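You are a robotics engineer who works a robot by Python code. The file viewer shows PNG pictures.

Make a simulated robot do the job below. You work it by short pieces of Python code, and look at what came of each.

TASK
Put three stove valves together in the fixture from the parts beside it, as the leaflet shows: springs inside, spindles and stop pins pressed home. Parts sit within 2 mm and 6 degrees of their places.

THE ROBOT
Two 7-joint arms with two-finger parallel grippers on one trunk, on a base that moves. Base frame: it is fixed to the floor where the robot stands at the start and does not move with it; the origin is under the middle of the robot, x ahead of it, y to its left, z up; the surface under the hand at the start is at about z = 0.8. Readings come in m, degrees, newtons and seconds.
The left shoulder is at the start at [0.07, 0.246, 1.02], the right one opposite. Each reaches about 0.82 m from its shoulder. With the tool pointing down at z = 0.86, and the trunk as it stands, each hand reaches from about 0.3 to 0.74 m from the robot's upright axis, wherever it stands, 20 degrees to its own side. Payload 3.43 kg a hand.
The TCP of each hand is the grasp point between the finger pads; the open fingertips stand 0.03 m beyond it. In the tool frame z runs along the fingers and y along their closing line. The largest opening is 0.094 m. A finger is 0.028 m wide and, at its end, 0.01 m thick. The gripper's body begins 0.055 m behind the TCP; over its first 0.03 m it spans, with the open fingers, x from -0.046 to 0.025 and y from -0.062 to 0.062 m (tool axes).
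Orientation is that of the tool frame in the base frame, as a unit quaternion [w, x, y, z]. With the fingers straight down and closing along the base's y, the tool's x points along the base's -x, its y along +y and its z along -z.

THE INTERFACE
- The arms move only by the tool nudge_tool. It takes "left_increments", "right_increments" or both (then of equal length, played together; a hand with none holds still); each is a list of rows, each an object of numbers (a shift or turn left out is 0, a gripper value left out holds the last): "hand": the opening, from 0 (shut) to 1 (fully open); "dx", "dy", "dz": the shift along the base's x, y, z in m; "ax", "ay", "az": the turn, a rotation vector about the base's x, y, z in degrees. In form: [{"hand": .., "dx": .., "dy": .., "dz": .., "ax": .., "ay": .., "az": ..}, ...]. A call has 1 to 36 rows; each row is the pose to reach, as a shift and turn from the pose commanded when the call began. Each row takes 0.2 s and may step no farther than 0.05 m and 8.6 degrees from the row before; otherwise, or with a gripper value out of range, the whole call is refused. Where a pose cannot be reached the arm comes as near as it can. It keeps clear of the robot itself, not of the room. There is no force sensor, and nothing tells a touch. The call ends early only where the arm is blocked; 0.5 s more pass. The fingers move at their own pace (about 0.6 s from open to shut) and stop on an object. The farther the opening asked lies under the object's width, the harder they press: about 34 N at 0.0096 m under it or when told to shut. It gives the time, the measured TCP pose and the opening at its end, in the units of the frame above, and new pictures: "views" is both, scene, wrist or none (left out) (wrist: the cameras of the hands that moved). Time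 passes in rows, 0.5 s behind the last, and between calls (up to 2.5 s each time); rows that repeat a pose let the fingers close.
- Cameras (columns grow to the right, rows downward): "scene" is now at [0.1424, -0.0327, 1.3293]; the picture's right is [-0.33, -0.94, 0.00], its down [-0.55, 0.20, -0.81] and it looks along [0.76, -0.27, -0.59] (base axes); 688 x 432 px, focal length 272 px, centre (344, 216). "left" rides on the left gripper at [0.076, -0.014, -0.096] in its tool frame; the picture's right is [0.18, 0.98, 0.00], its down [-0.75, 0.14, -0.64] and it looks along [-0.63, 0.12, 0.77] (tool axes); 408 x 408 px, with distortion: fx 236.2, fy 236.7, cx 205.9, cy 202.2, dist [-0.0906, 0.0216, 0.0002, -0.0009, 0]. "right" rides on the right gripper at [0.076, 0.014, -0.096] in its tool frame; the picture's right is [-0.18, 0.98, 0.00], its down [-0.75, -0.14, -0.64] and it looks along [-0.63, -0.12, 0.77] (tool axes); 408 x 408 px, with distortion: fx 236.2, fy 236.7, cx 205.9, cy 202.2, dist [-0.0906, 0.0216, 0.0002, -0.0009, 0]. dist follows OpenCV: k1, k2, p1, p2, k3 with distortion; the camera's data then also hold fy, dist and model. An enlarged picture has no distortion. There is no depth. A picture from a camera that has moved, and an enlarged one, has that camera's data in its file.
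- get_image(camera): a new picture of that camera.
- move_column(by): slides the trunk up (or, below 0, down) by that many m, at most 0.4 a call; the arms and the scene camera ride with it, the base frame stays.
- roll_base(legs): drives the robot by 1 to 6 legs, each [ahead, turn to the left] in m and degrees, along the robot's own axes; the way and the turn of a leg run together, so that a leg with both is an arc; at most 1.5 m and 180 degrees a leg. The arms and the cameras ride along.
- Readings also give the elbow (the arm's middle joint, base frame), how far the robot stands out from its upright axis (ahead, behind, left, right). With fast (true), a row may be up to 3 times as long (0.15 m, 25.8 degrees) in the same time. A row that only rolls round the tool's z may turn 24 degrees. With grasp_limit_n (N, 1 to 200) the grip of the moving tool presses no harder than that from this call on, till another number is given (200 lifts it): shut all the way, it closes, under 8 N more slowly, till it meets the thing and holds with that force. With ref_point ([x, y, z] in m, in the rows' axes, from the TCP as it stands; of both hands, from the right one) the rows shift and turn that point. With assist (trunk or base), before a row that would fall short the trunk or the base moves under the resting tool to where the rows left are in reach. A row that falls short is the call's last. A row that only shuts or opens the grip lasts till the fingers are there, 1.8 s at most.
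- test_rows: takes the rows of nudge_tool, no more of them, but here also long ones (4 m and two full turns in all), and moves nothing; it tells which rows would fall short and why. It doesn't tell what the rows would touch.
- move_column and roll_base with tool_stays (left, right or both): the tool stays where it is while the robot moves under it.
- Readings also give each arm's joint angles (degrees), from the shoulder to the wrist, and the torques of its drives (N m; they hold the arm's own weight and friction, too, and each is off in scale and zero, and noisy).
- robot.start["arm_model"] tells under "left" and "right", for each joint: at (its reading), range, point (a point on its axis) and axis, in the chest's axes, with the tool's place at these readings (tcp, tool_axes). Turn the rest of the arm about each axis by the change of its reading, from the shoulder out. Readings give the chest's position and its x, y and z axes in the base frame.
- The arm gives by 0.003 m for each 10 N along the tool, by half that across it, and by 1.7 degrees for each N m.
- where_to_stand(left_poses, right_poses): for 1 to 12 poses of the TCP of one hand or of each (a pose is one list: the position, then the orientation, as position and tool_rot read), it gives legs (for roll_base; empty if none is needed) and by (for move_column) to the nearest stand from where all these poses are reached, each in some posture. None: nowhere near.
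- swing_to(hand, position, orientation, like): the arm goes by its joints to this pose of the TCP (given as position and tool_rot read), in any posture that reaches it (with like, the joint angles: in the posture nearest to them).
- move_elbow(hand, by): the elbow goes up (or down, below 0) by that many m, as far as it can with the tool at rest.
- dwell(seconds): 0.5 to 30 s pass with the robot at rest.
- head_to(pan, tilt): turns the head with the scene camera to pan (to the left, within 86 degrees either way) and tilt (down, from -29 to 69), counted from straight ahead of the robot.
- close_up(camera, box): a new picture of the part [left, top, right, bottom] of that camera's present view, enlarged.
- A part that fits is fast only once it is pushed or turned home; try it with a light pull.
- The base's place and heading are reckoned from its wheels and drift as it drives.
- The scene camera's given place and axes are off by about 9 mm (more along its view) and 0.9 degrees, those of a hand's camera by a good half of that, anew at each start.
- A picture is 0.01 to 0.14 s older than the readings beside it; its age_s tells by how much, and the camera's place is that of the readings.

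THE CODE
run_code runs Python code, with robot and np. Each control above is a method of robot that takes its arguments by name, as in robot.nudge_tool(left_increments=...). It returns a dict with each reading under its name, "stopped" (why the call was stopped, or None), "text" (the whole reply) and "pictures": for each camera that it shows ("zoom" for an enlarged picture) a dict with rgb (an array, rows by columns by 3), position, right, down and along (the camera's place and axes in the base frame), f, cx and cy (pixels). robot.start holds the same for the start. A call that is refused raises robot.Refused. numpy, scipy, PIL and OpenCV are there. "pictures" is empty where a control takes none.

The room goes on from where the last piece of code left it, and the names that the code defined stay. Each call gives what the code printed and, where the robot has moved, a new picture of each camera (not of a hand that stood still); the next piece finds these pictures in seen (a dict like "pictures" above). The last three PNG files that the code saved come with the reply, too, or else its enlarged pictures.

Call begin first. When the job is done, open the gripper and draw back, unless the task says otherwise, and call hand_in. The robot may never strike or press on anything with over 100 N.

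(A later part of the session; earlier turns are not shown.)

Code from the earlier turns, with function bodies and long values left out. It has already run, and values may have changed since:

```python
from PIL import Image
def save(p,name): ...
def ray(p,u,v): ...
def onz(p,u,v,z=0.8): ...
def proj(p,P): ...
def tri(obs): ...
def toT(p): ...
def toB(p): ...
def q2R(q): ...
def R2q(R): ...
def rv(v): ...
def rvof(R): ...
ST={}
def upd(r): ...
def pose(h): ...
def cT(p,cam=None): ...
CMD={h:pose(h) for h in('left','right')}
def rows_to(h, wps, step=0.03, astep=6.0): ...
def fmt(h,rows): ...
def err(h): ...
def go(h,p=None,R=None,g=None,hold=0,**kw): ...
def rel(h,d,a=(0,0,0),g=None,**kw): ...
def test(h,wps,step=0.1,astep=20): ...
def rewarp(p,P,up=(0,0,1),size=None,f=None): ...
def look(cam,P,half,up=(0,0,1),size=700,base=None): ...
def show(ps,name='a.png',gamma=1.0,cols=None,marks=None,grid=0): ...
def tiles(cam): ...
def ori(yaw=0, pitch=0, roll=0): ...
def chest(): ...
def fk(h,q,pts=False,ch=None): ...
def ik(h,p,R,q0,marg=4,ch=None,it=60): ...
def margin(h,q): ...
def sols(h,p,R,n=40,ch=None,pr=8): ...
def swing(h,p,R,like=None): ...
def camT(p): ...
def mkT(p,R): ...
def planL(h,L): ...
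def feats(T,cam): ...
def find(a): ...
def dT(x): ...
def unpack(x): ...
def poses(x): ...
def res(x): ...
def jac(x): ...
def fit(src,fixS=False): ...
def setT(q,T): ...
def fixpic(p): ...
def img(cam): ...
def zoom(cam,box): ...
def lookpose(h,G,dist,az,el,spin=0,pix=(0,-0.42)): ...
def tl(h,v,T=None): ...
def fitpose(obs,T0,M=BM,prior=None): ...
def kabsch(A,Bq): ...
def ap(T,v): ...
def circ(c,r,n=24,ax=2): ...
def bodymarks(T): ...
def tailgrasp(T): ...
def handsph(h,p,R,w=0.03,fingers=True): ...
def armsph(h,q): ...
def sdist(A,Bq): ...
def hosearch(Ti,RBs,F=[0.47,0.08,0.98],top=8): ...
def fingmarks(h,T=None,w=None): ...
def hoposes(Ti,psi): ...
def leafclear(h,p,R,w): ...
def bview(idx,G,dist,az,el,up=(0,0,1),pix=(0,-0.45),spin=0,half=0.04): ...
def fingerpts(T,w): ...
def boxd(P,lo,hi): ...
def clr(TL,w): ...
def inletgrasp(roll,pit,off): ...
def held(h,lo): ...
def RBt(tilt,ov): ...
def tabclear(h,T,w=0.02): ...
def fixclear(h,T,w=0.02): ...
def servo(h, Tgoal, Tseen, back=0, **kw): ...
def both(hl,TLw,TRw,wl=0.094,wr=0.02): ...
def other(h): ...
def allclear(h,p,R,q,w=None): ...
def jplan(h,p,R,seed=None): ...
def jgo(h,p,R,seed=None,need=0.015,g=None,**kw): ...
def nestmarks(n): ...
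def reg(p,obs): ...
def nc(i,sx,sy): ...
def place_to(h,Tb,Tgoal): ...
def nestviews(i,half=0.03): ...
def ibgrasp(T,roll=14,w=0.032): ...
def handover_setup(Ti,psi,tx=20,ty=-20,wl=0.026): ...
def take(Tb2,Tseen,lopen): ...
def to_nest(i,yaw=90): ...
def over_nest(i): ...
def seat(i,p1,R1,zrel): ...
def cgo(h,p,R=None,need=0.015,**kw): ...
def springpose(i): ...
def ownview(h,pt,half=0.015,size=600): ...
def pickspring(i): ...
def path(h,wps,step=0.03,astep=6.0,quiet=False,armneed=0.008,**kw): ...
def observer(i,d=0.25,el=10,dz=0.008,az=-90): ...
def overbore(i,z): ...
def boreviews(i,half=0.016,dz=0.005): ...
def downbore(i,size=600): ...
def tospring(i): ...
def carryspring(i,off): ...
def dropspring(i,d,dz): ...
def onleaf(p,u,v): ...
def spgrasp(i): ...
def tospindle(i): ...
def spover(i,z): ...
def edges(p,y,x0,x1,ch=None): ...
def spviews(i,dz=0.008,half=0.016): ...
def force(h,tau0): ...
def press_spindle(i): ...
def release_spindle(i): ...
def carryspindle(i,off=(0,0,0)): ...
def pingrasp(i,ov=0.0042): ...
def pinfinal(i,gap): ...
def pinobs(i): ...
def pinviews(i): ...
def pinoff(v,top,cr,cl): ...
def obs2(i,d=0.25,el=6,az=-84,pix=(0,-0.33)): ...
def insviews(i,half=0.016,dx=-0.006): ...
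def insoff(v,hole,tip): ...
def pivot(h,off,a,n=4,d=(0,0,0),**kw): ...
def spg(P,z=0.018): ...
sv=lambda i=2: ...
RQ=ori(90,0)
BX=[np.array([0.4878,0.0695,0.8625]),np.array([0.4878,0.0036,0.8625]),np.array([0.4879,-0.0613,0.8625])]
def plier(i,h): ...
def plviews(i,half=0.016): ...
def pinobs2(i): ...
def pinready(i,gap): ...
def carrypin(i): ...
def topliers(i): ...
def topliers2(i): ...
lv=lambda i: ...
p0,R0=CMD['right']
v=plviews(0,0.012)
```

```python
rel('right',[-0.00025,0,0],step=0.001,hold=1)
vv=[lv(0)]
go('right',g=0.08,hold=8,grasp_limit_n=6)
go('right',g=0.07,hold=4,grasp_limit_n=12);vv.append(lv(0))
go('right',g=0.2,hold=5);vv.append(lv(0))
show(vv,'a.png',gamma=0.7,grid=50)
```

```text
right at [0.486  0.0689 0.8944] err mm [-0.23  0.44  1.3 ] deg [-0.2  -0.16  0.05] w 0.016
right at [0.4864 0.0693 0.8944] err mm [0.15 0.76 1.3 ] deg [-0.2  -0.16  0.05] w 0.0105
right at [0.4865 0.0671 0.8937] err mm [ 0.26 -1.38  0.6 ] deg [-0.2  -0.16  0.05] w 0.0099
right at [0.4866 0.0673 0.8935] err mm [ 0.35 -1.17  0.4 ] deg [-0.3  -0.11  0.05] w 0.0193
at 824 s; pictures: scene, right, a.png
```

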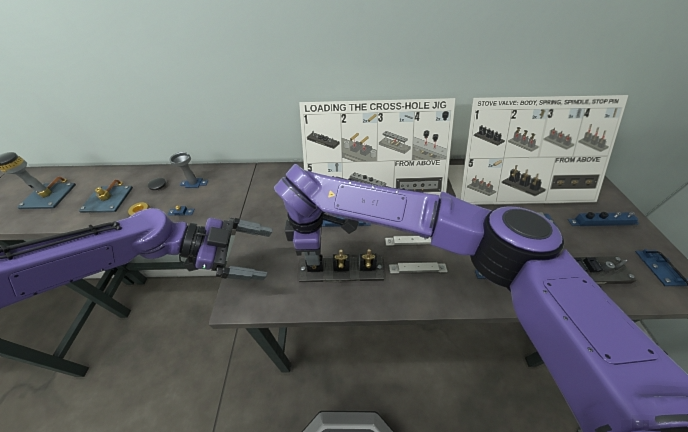

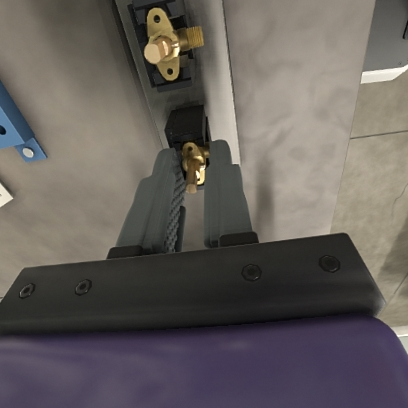

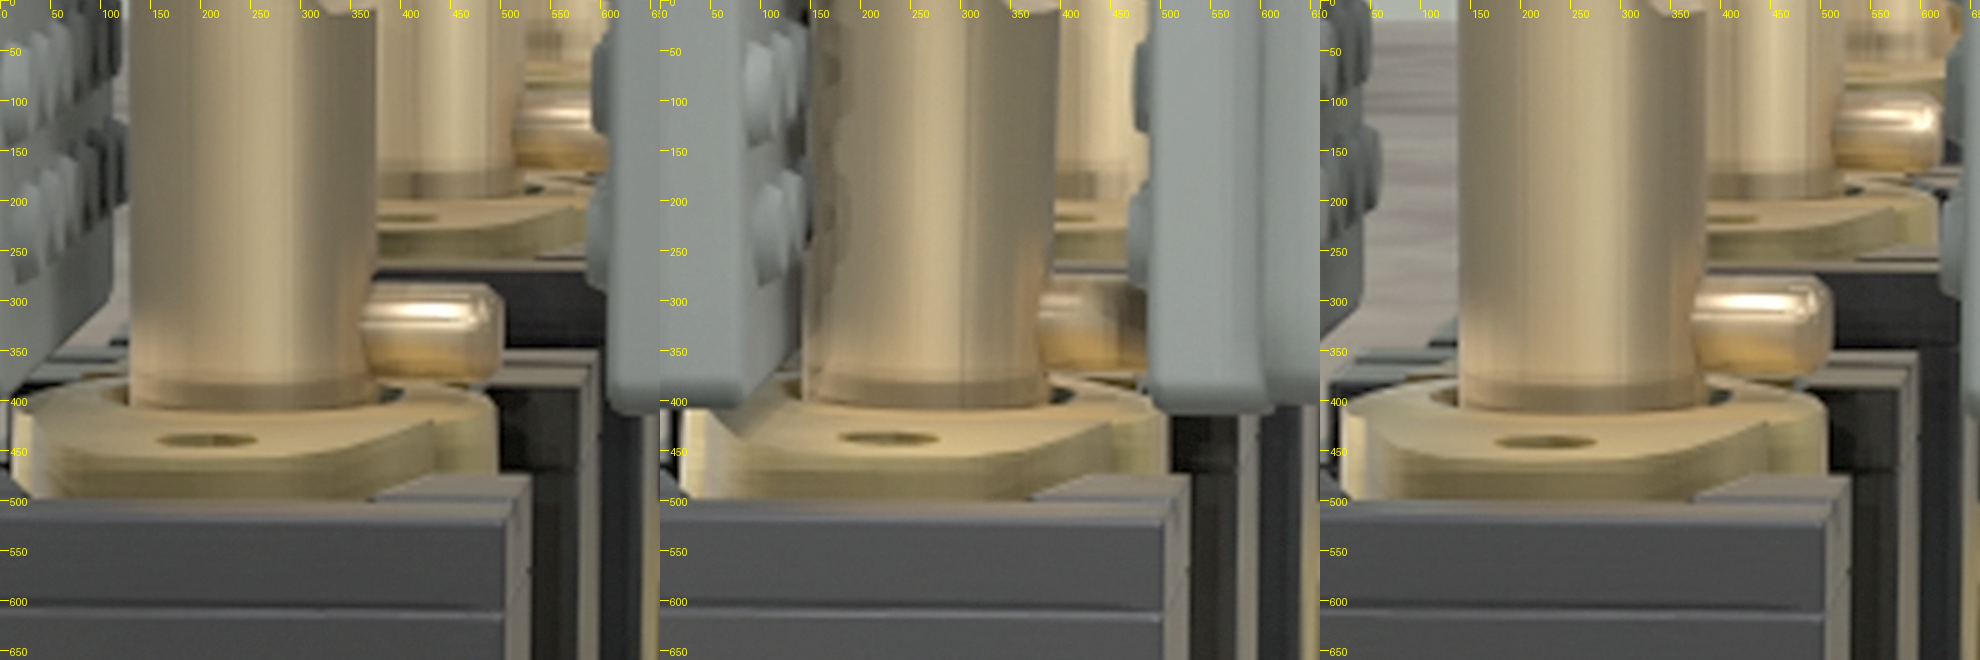

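```python
rel('right',[0,0,0.036],step=0.006,hold=1)
rel('right',[0,0,0.045],step=0.012)
go('right',np.array([0.487,0.05,0.975]),RQ,step=0.015,hold=1)
a=look('left',BX[1]+[0,0,0.0],0.03,size=900)
b=look('right',BX[1]+[0,0,0],0.10,up=(1,0,0),size=900)
show([a,b],'a.png',gamma=0.7)
z=robot.close_up(camera='scene',box=[460,150,610,208])['pictures']['zoom']
Image.fromarray(np.asarray(z['rgb']).astype('uint8')).resize((1400,int(1400*z['rgb'].shape[0]/z['rgb'].shape[1])),Image.LANCZOS).save('b.png')
```

```text
right at [0.4862 0.0692 0.9289] err mm [-0.07  0.71 -0.2 ] deg [-0.2  -0.16  0.05] w 0.0193
right at [0.4856 0.0686 0.9744] err mm [-0.61  0.11  0.3 ] deg [-0.2  -0.16  0.2 ] w 0.0193
right at [0.4869 0.0502 0.975 ] err mm [-0.15  0.21  0.  ] deg [-0.05 -0.1   0.05] w 0.0193
at 827 s; pictures: scene, right, a.png, b.png
```

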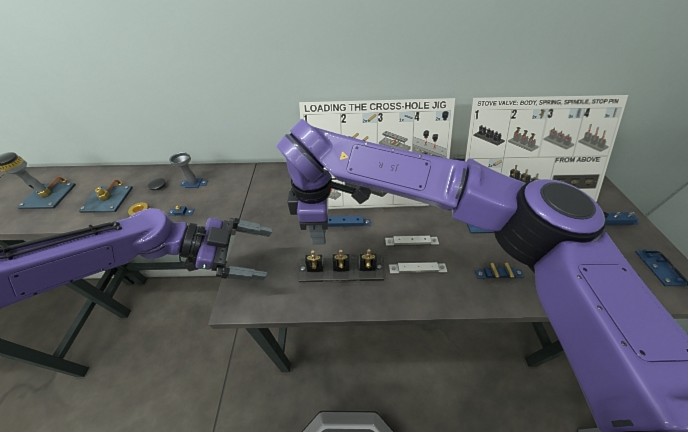

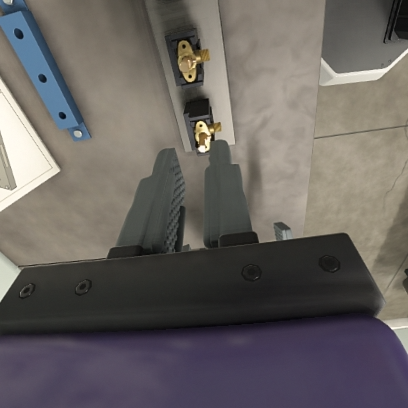

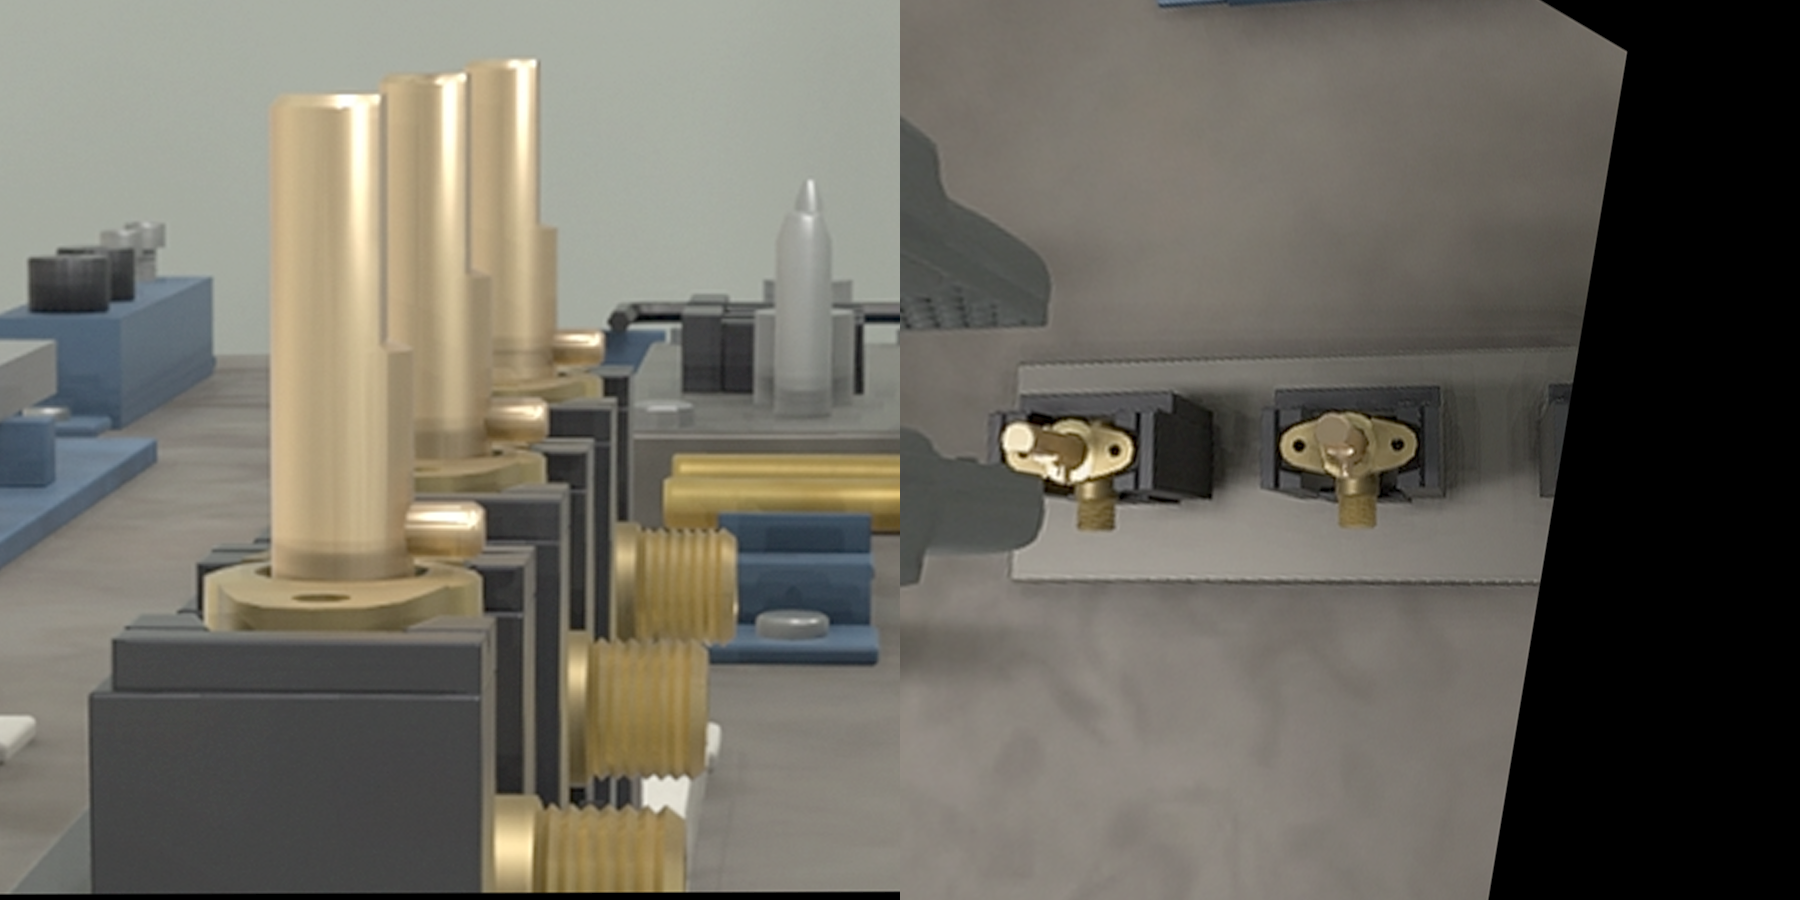

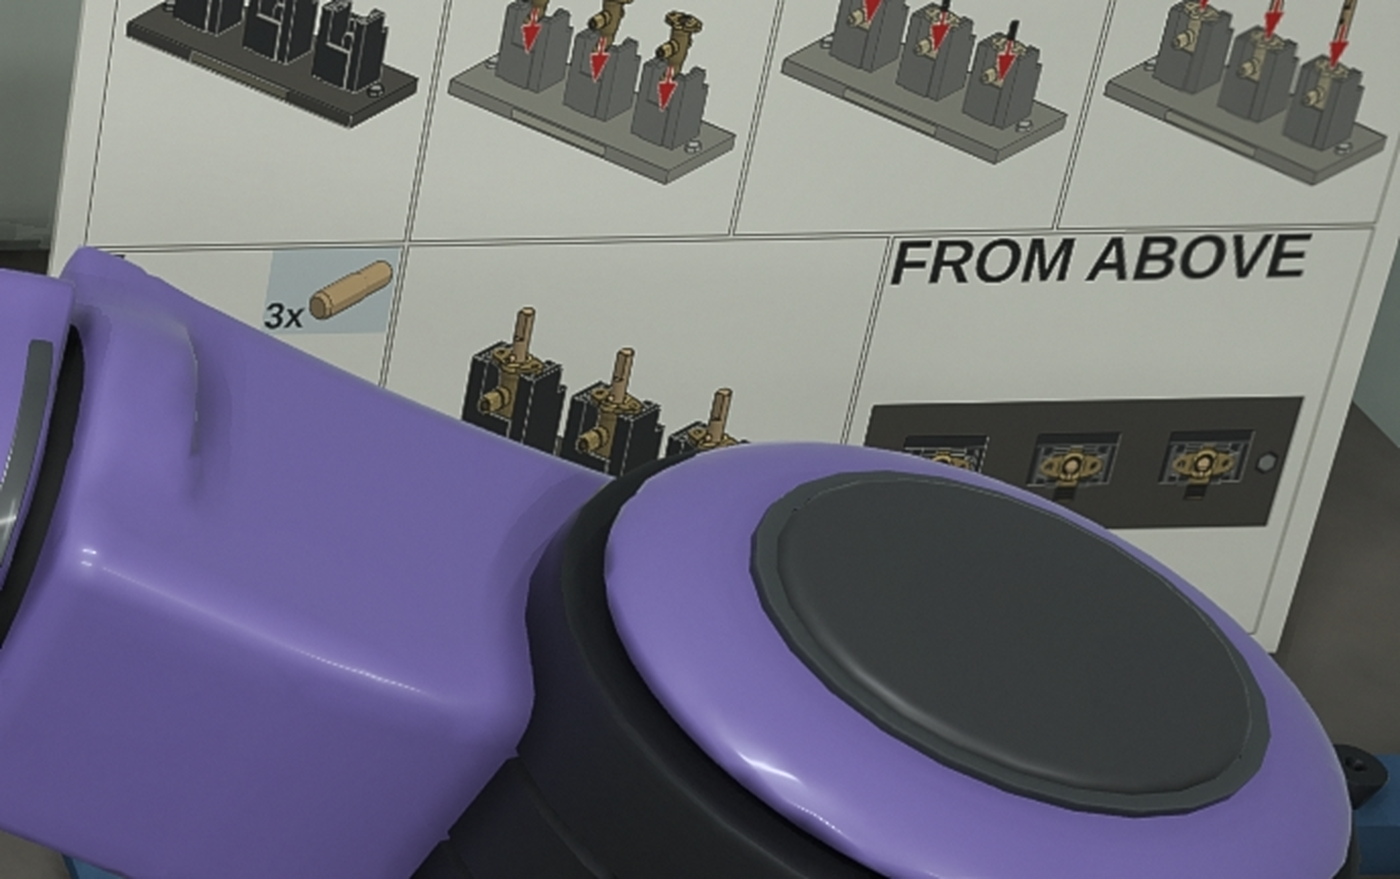

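```python
vv=[look('right',BX[0],0.026,up=(1,0,0),size=640),look('right',BX[1],0.026,up=(1,0,0),size=640)]
go('right',np.array([0.487,-0.015,0.975]),RQ,step=0.015,hold=1)
vv.append(look('right',BX[2],0.026,up=(1,0,0),size=640))
show(vv,'a.png',gamma=0.7,grid=50)
show([look('left',BX[i]+[-0.002,0,0.002],0.010,size=640) for i in range(3)],'b.png',gamma=0.7,grid=50)
```

```text
right at [ 0.4865 -0.0162  0.9756] err mm [-0.52 -1.16  0.6 ] deg [-0.05 -0.1   0.05] w 0.0193
at 829 s; pictures: scene, right, a.png, b.png
```

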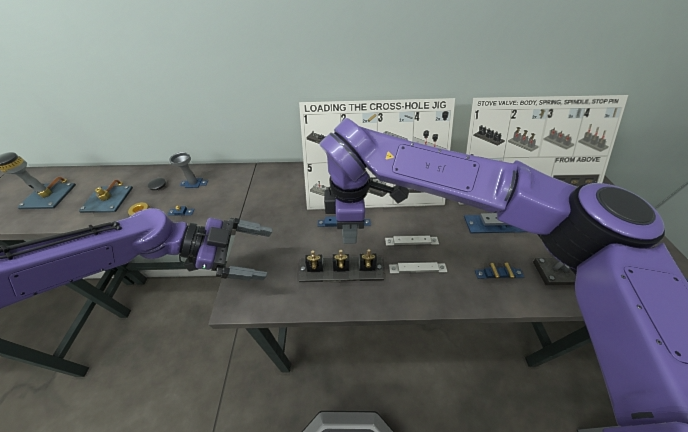

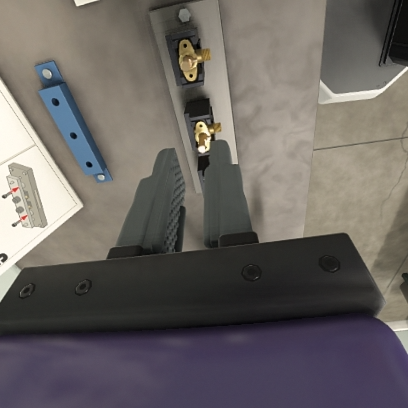

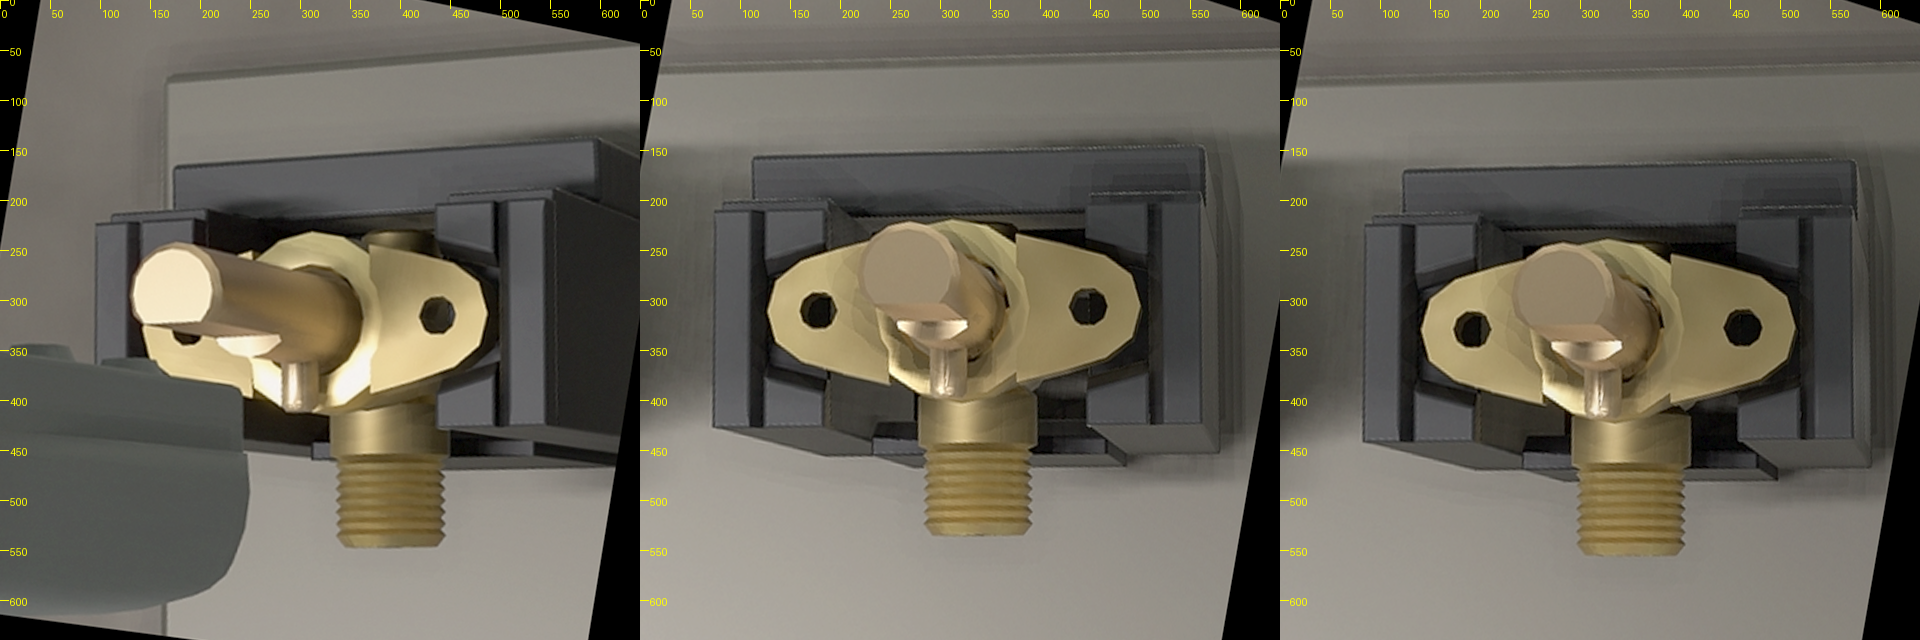

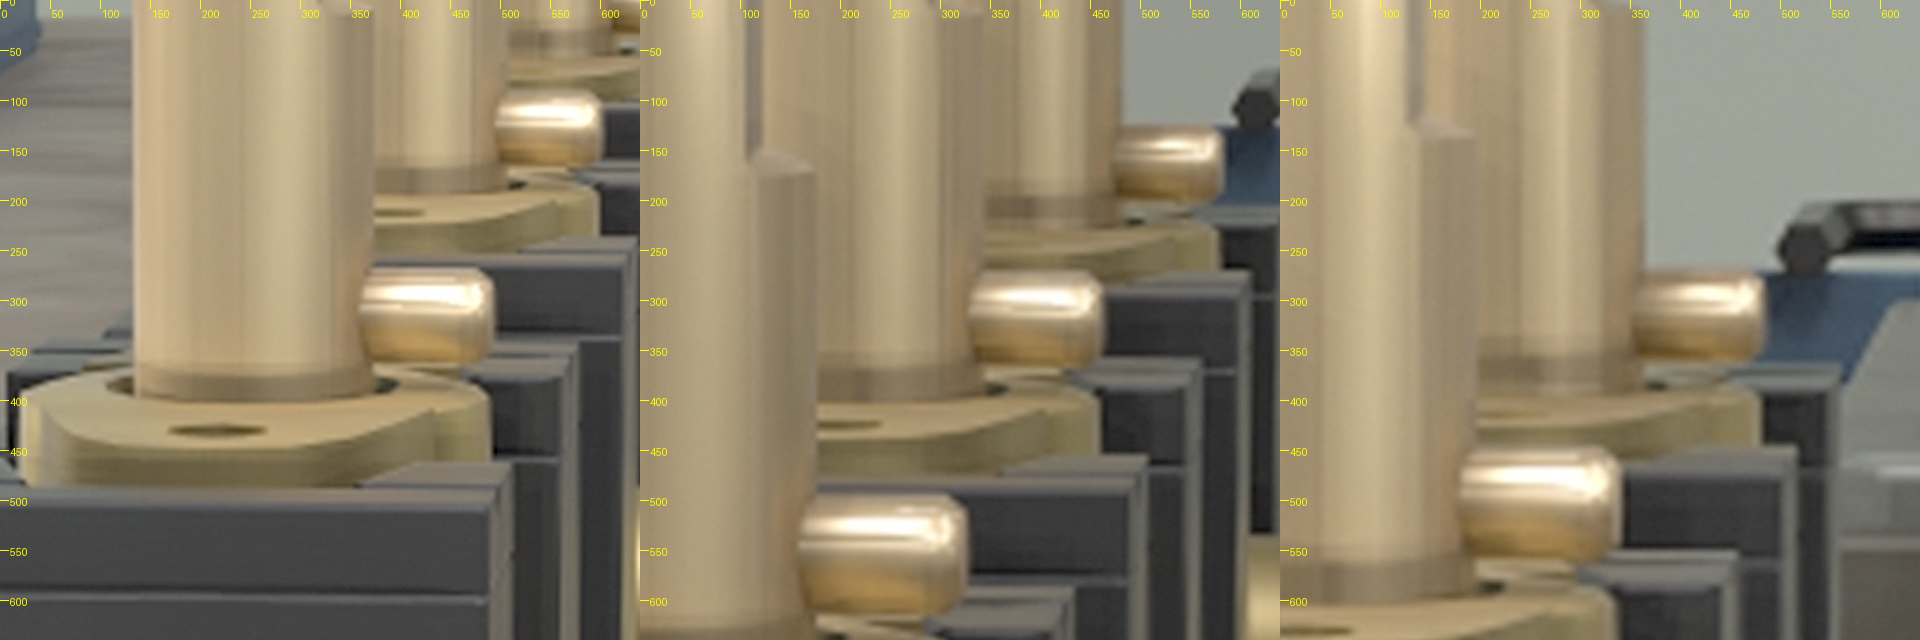

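```python
cgo('right',np.array([0.46,-0.20,1.02]),RQ,step=0.02)
go('right',g=1.0,hold=4,grasp_limit_n=200)
cgo('left',CMD['left'][0]+[-0.02,0.10,0.09],step=0.02)
upd(robot.dwell(seconds=2))
print(ST['left_width'],ST['right_width'])
show([look('scene',BX[1],0.12,size=900)],'a.png',gamma=0.7)
```

```text
clear [0.18  0.147 0.059 0.238 0.164]
right at [ 0.4599 -0.1998  1.0188] err mm [-0.14  0.2  -1.2 ] deg [ 0.01 -0.26 -0.06] w 0.0193
right at [ 0.4602 -0.1996  1.0187] err mm [ 0.22  0.38 -1.3 ] deg [-0.15 -0.06 -0.06] w 0.0936
clear [0.353 0.068 0.096 1.    0.184]
left at [0.45   0.291  1.0103] err mm [-0.81  0.1  -0.18] deg [ 0.19 -0.05 -0.07] w 0.0941
0.0941 0.0936
at 837 s; pictures: scene, right, left, a.png
```

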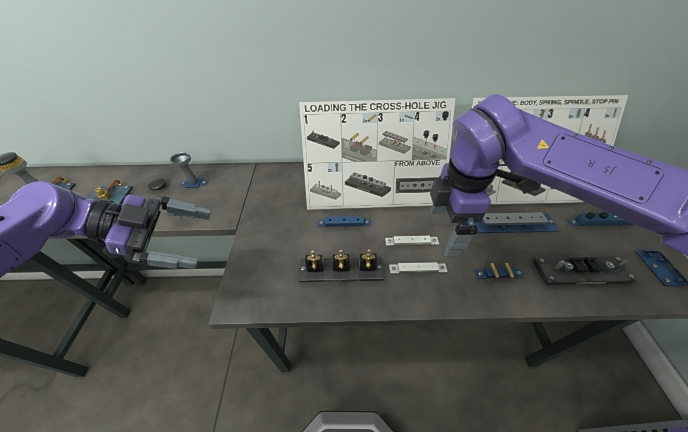

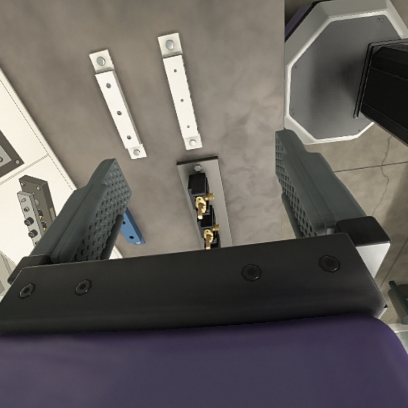

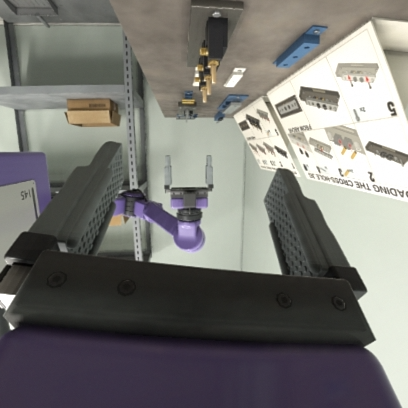

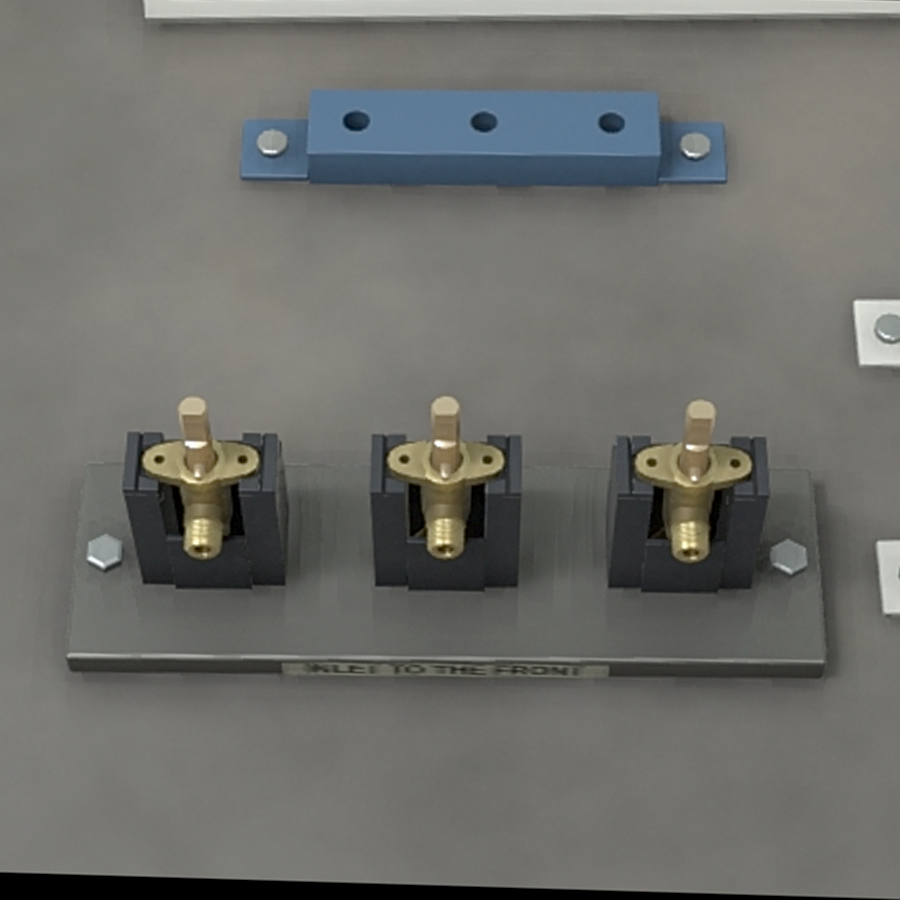

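Request:
hand_in()

```text
Handed in.
```

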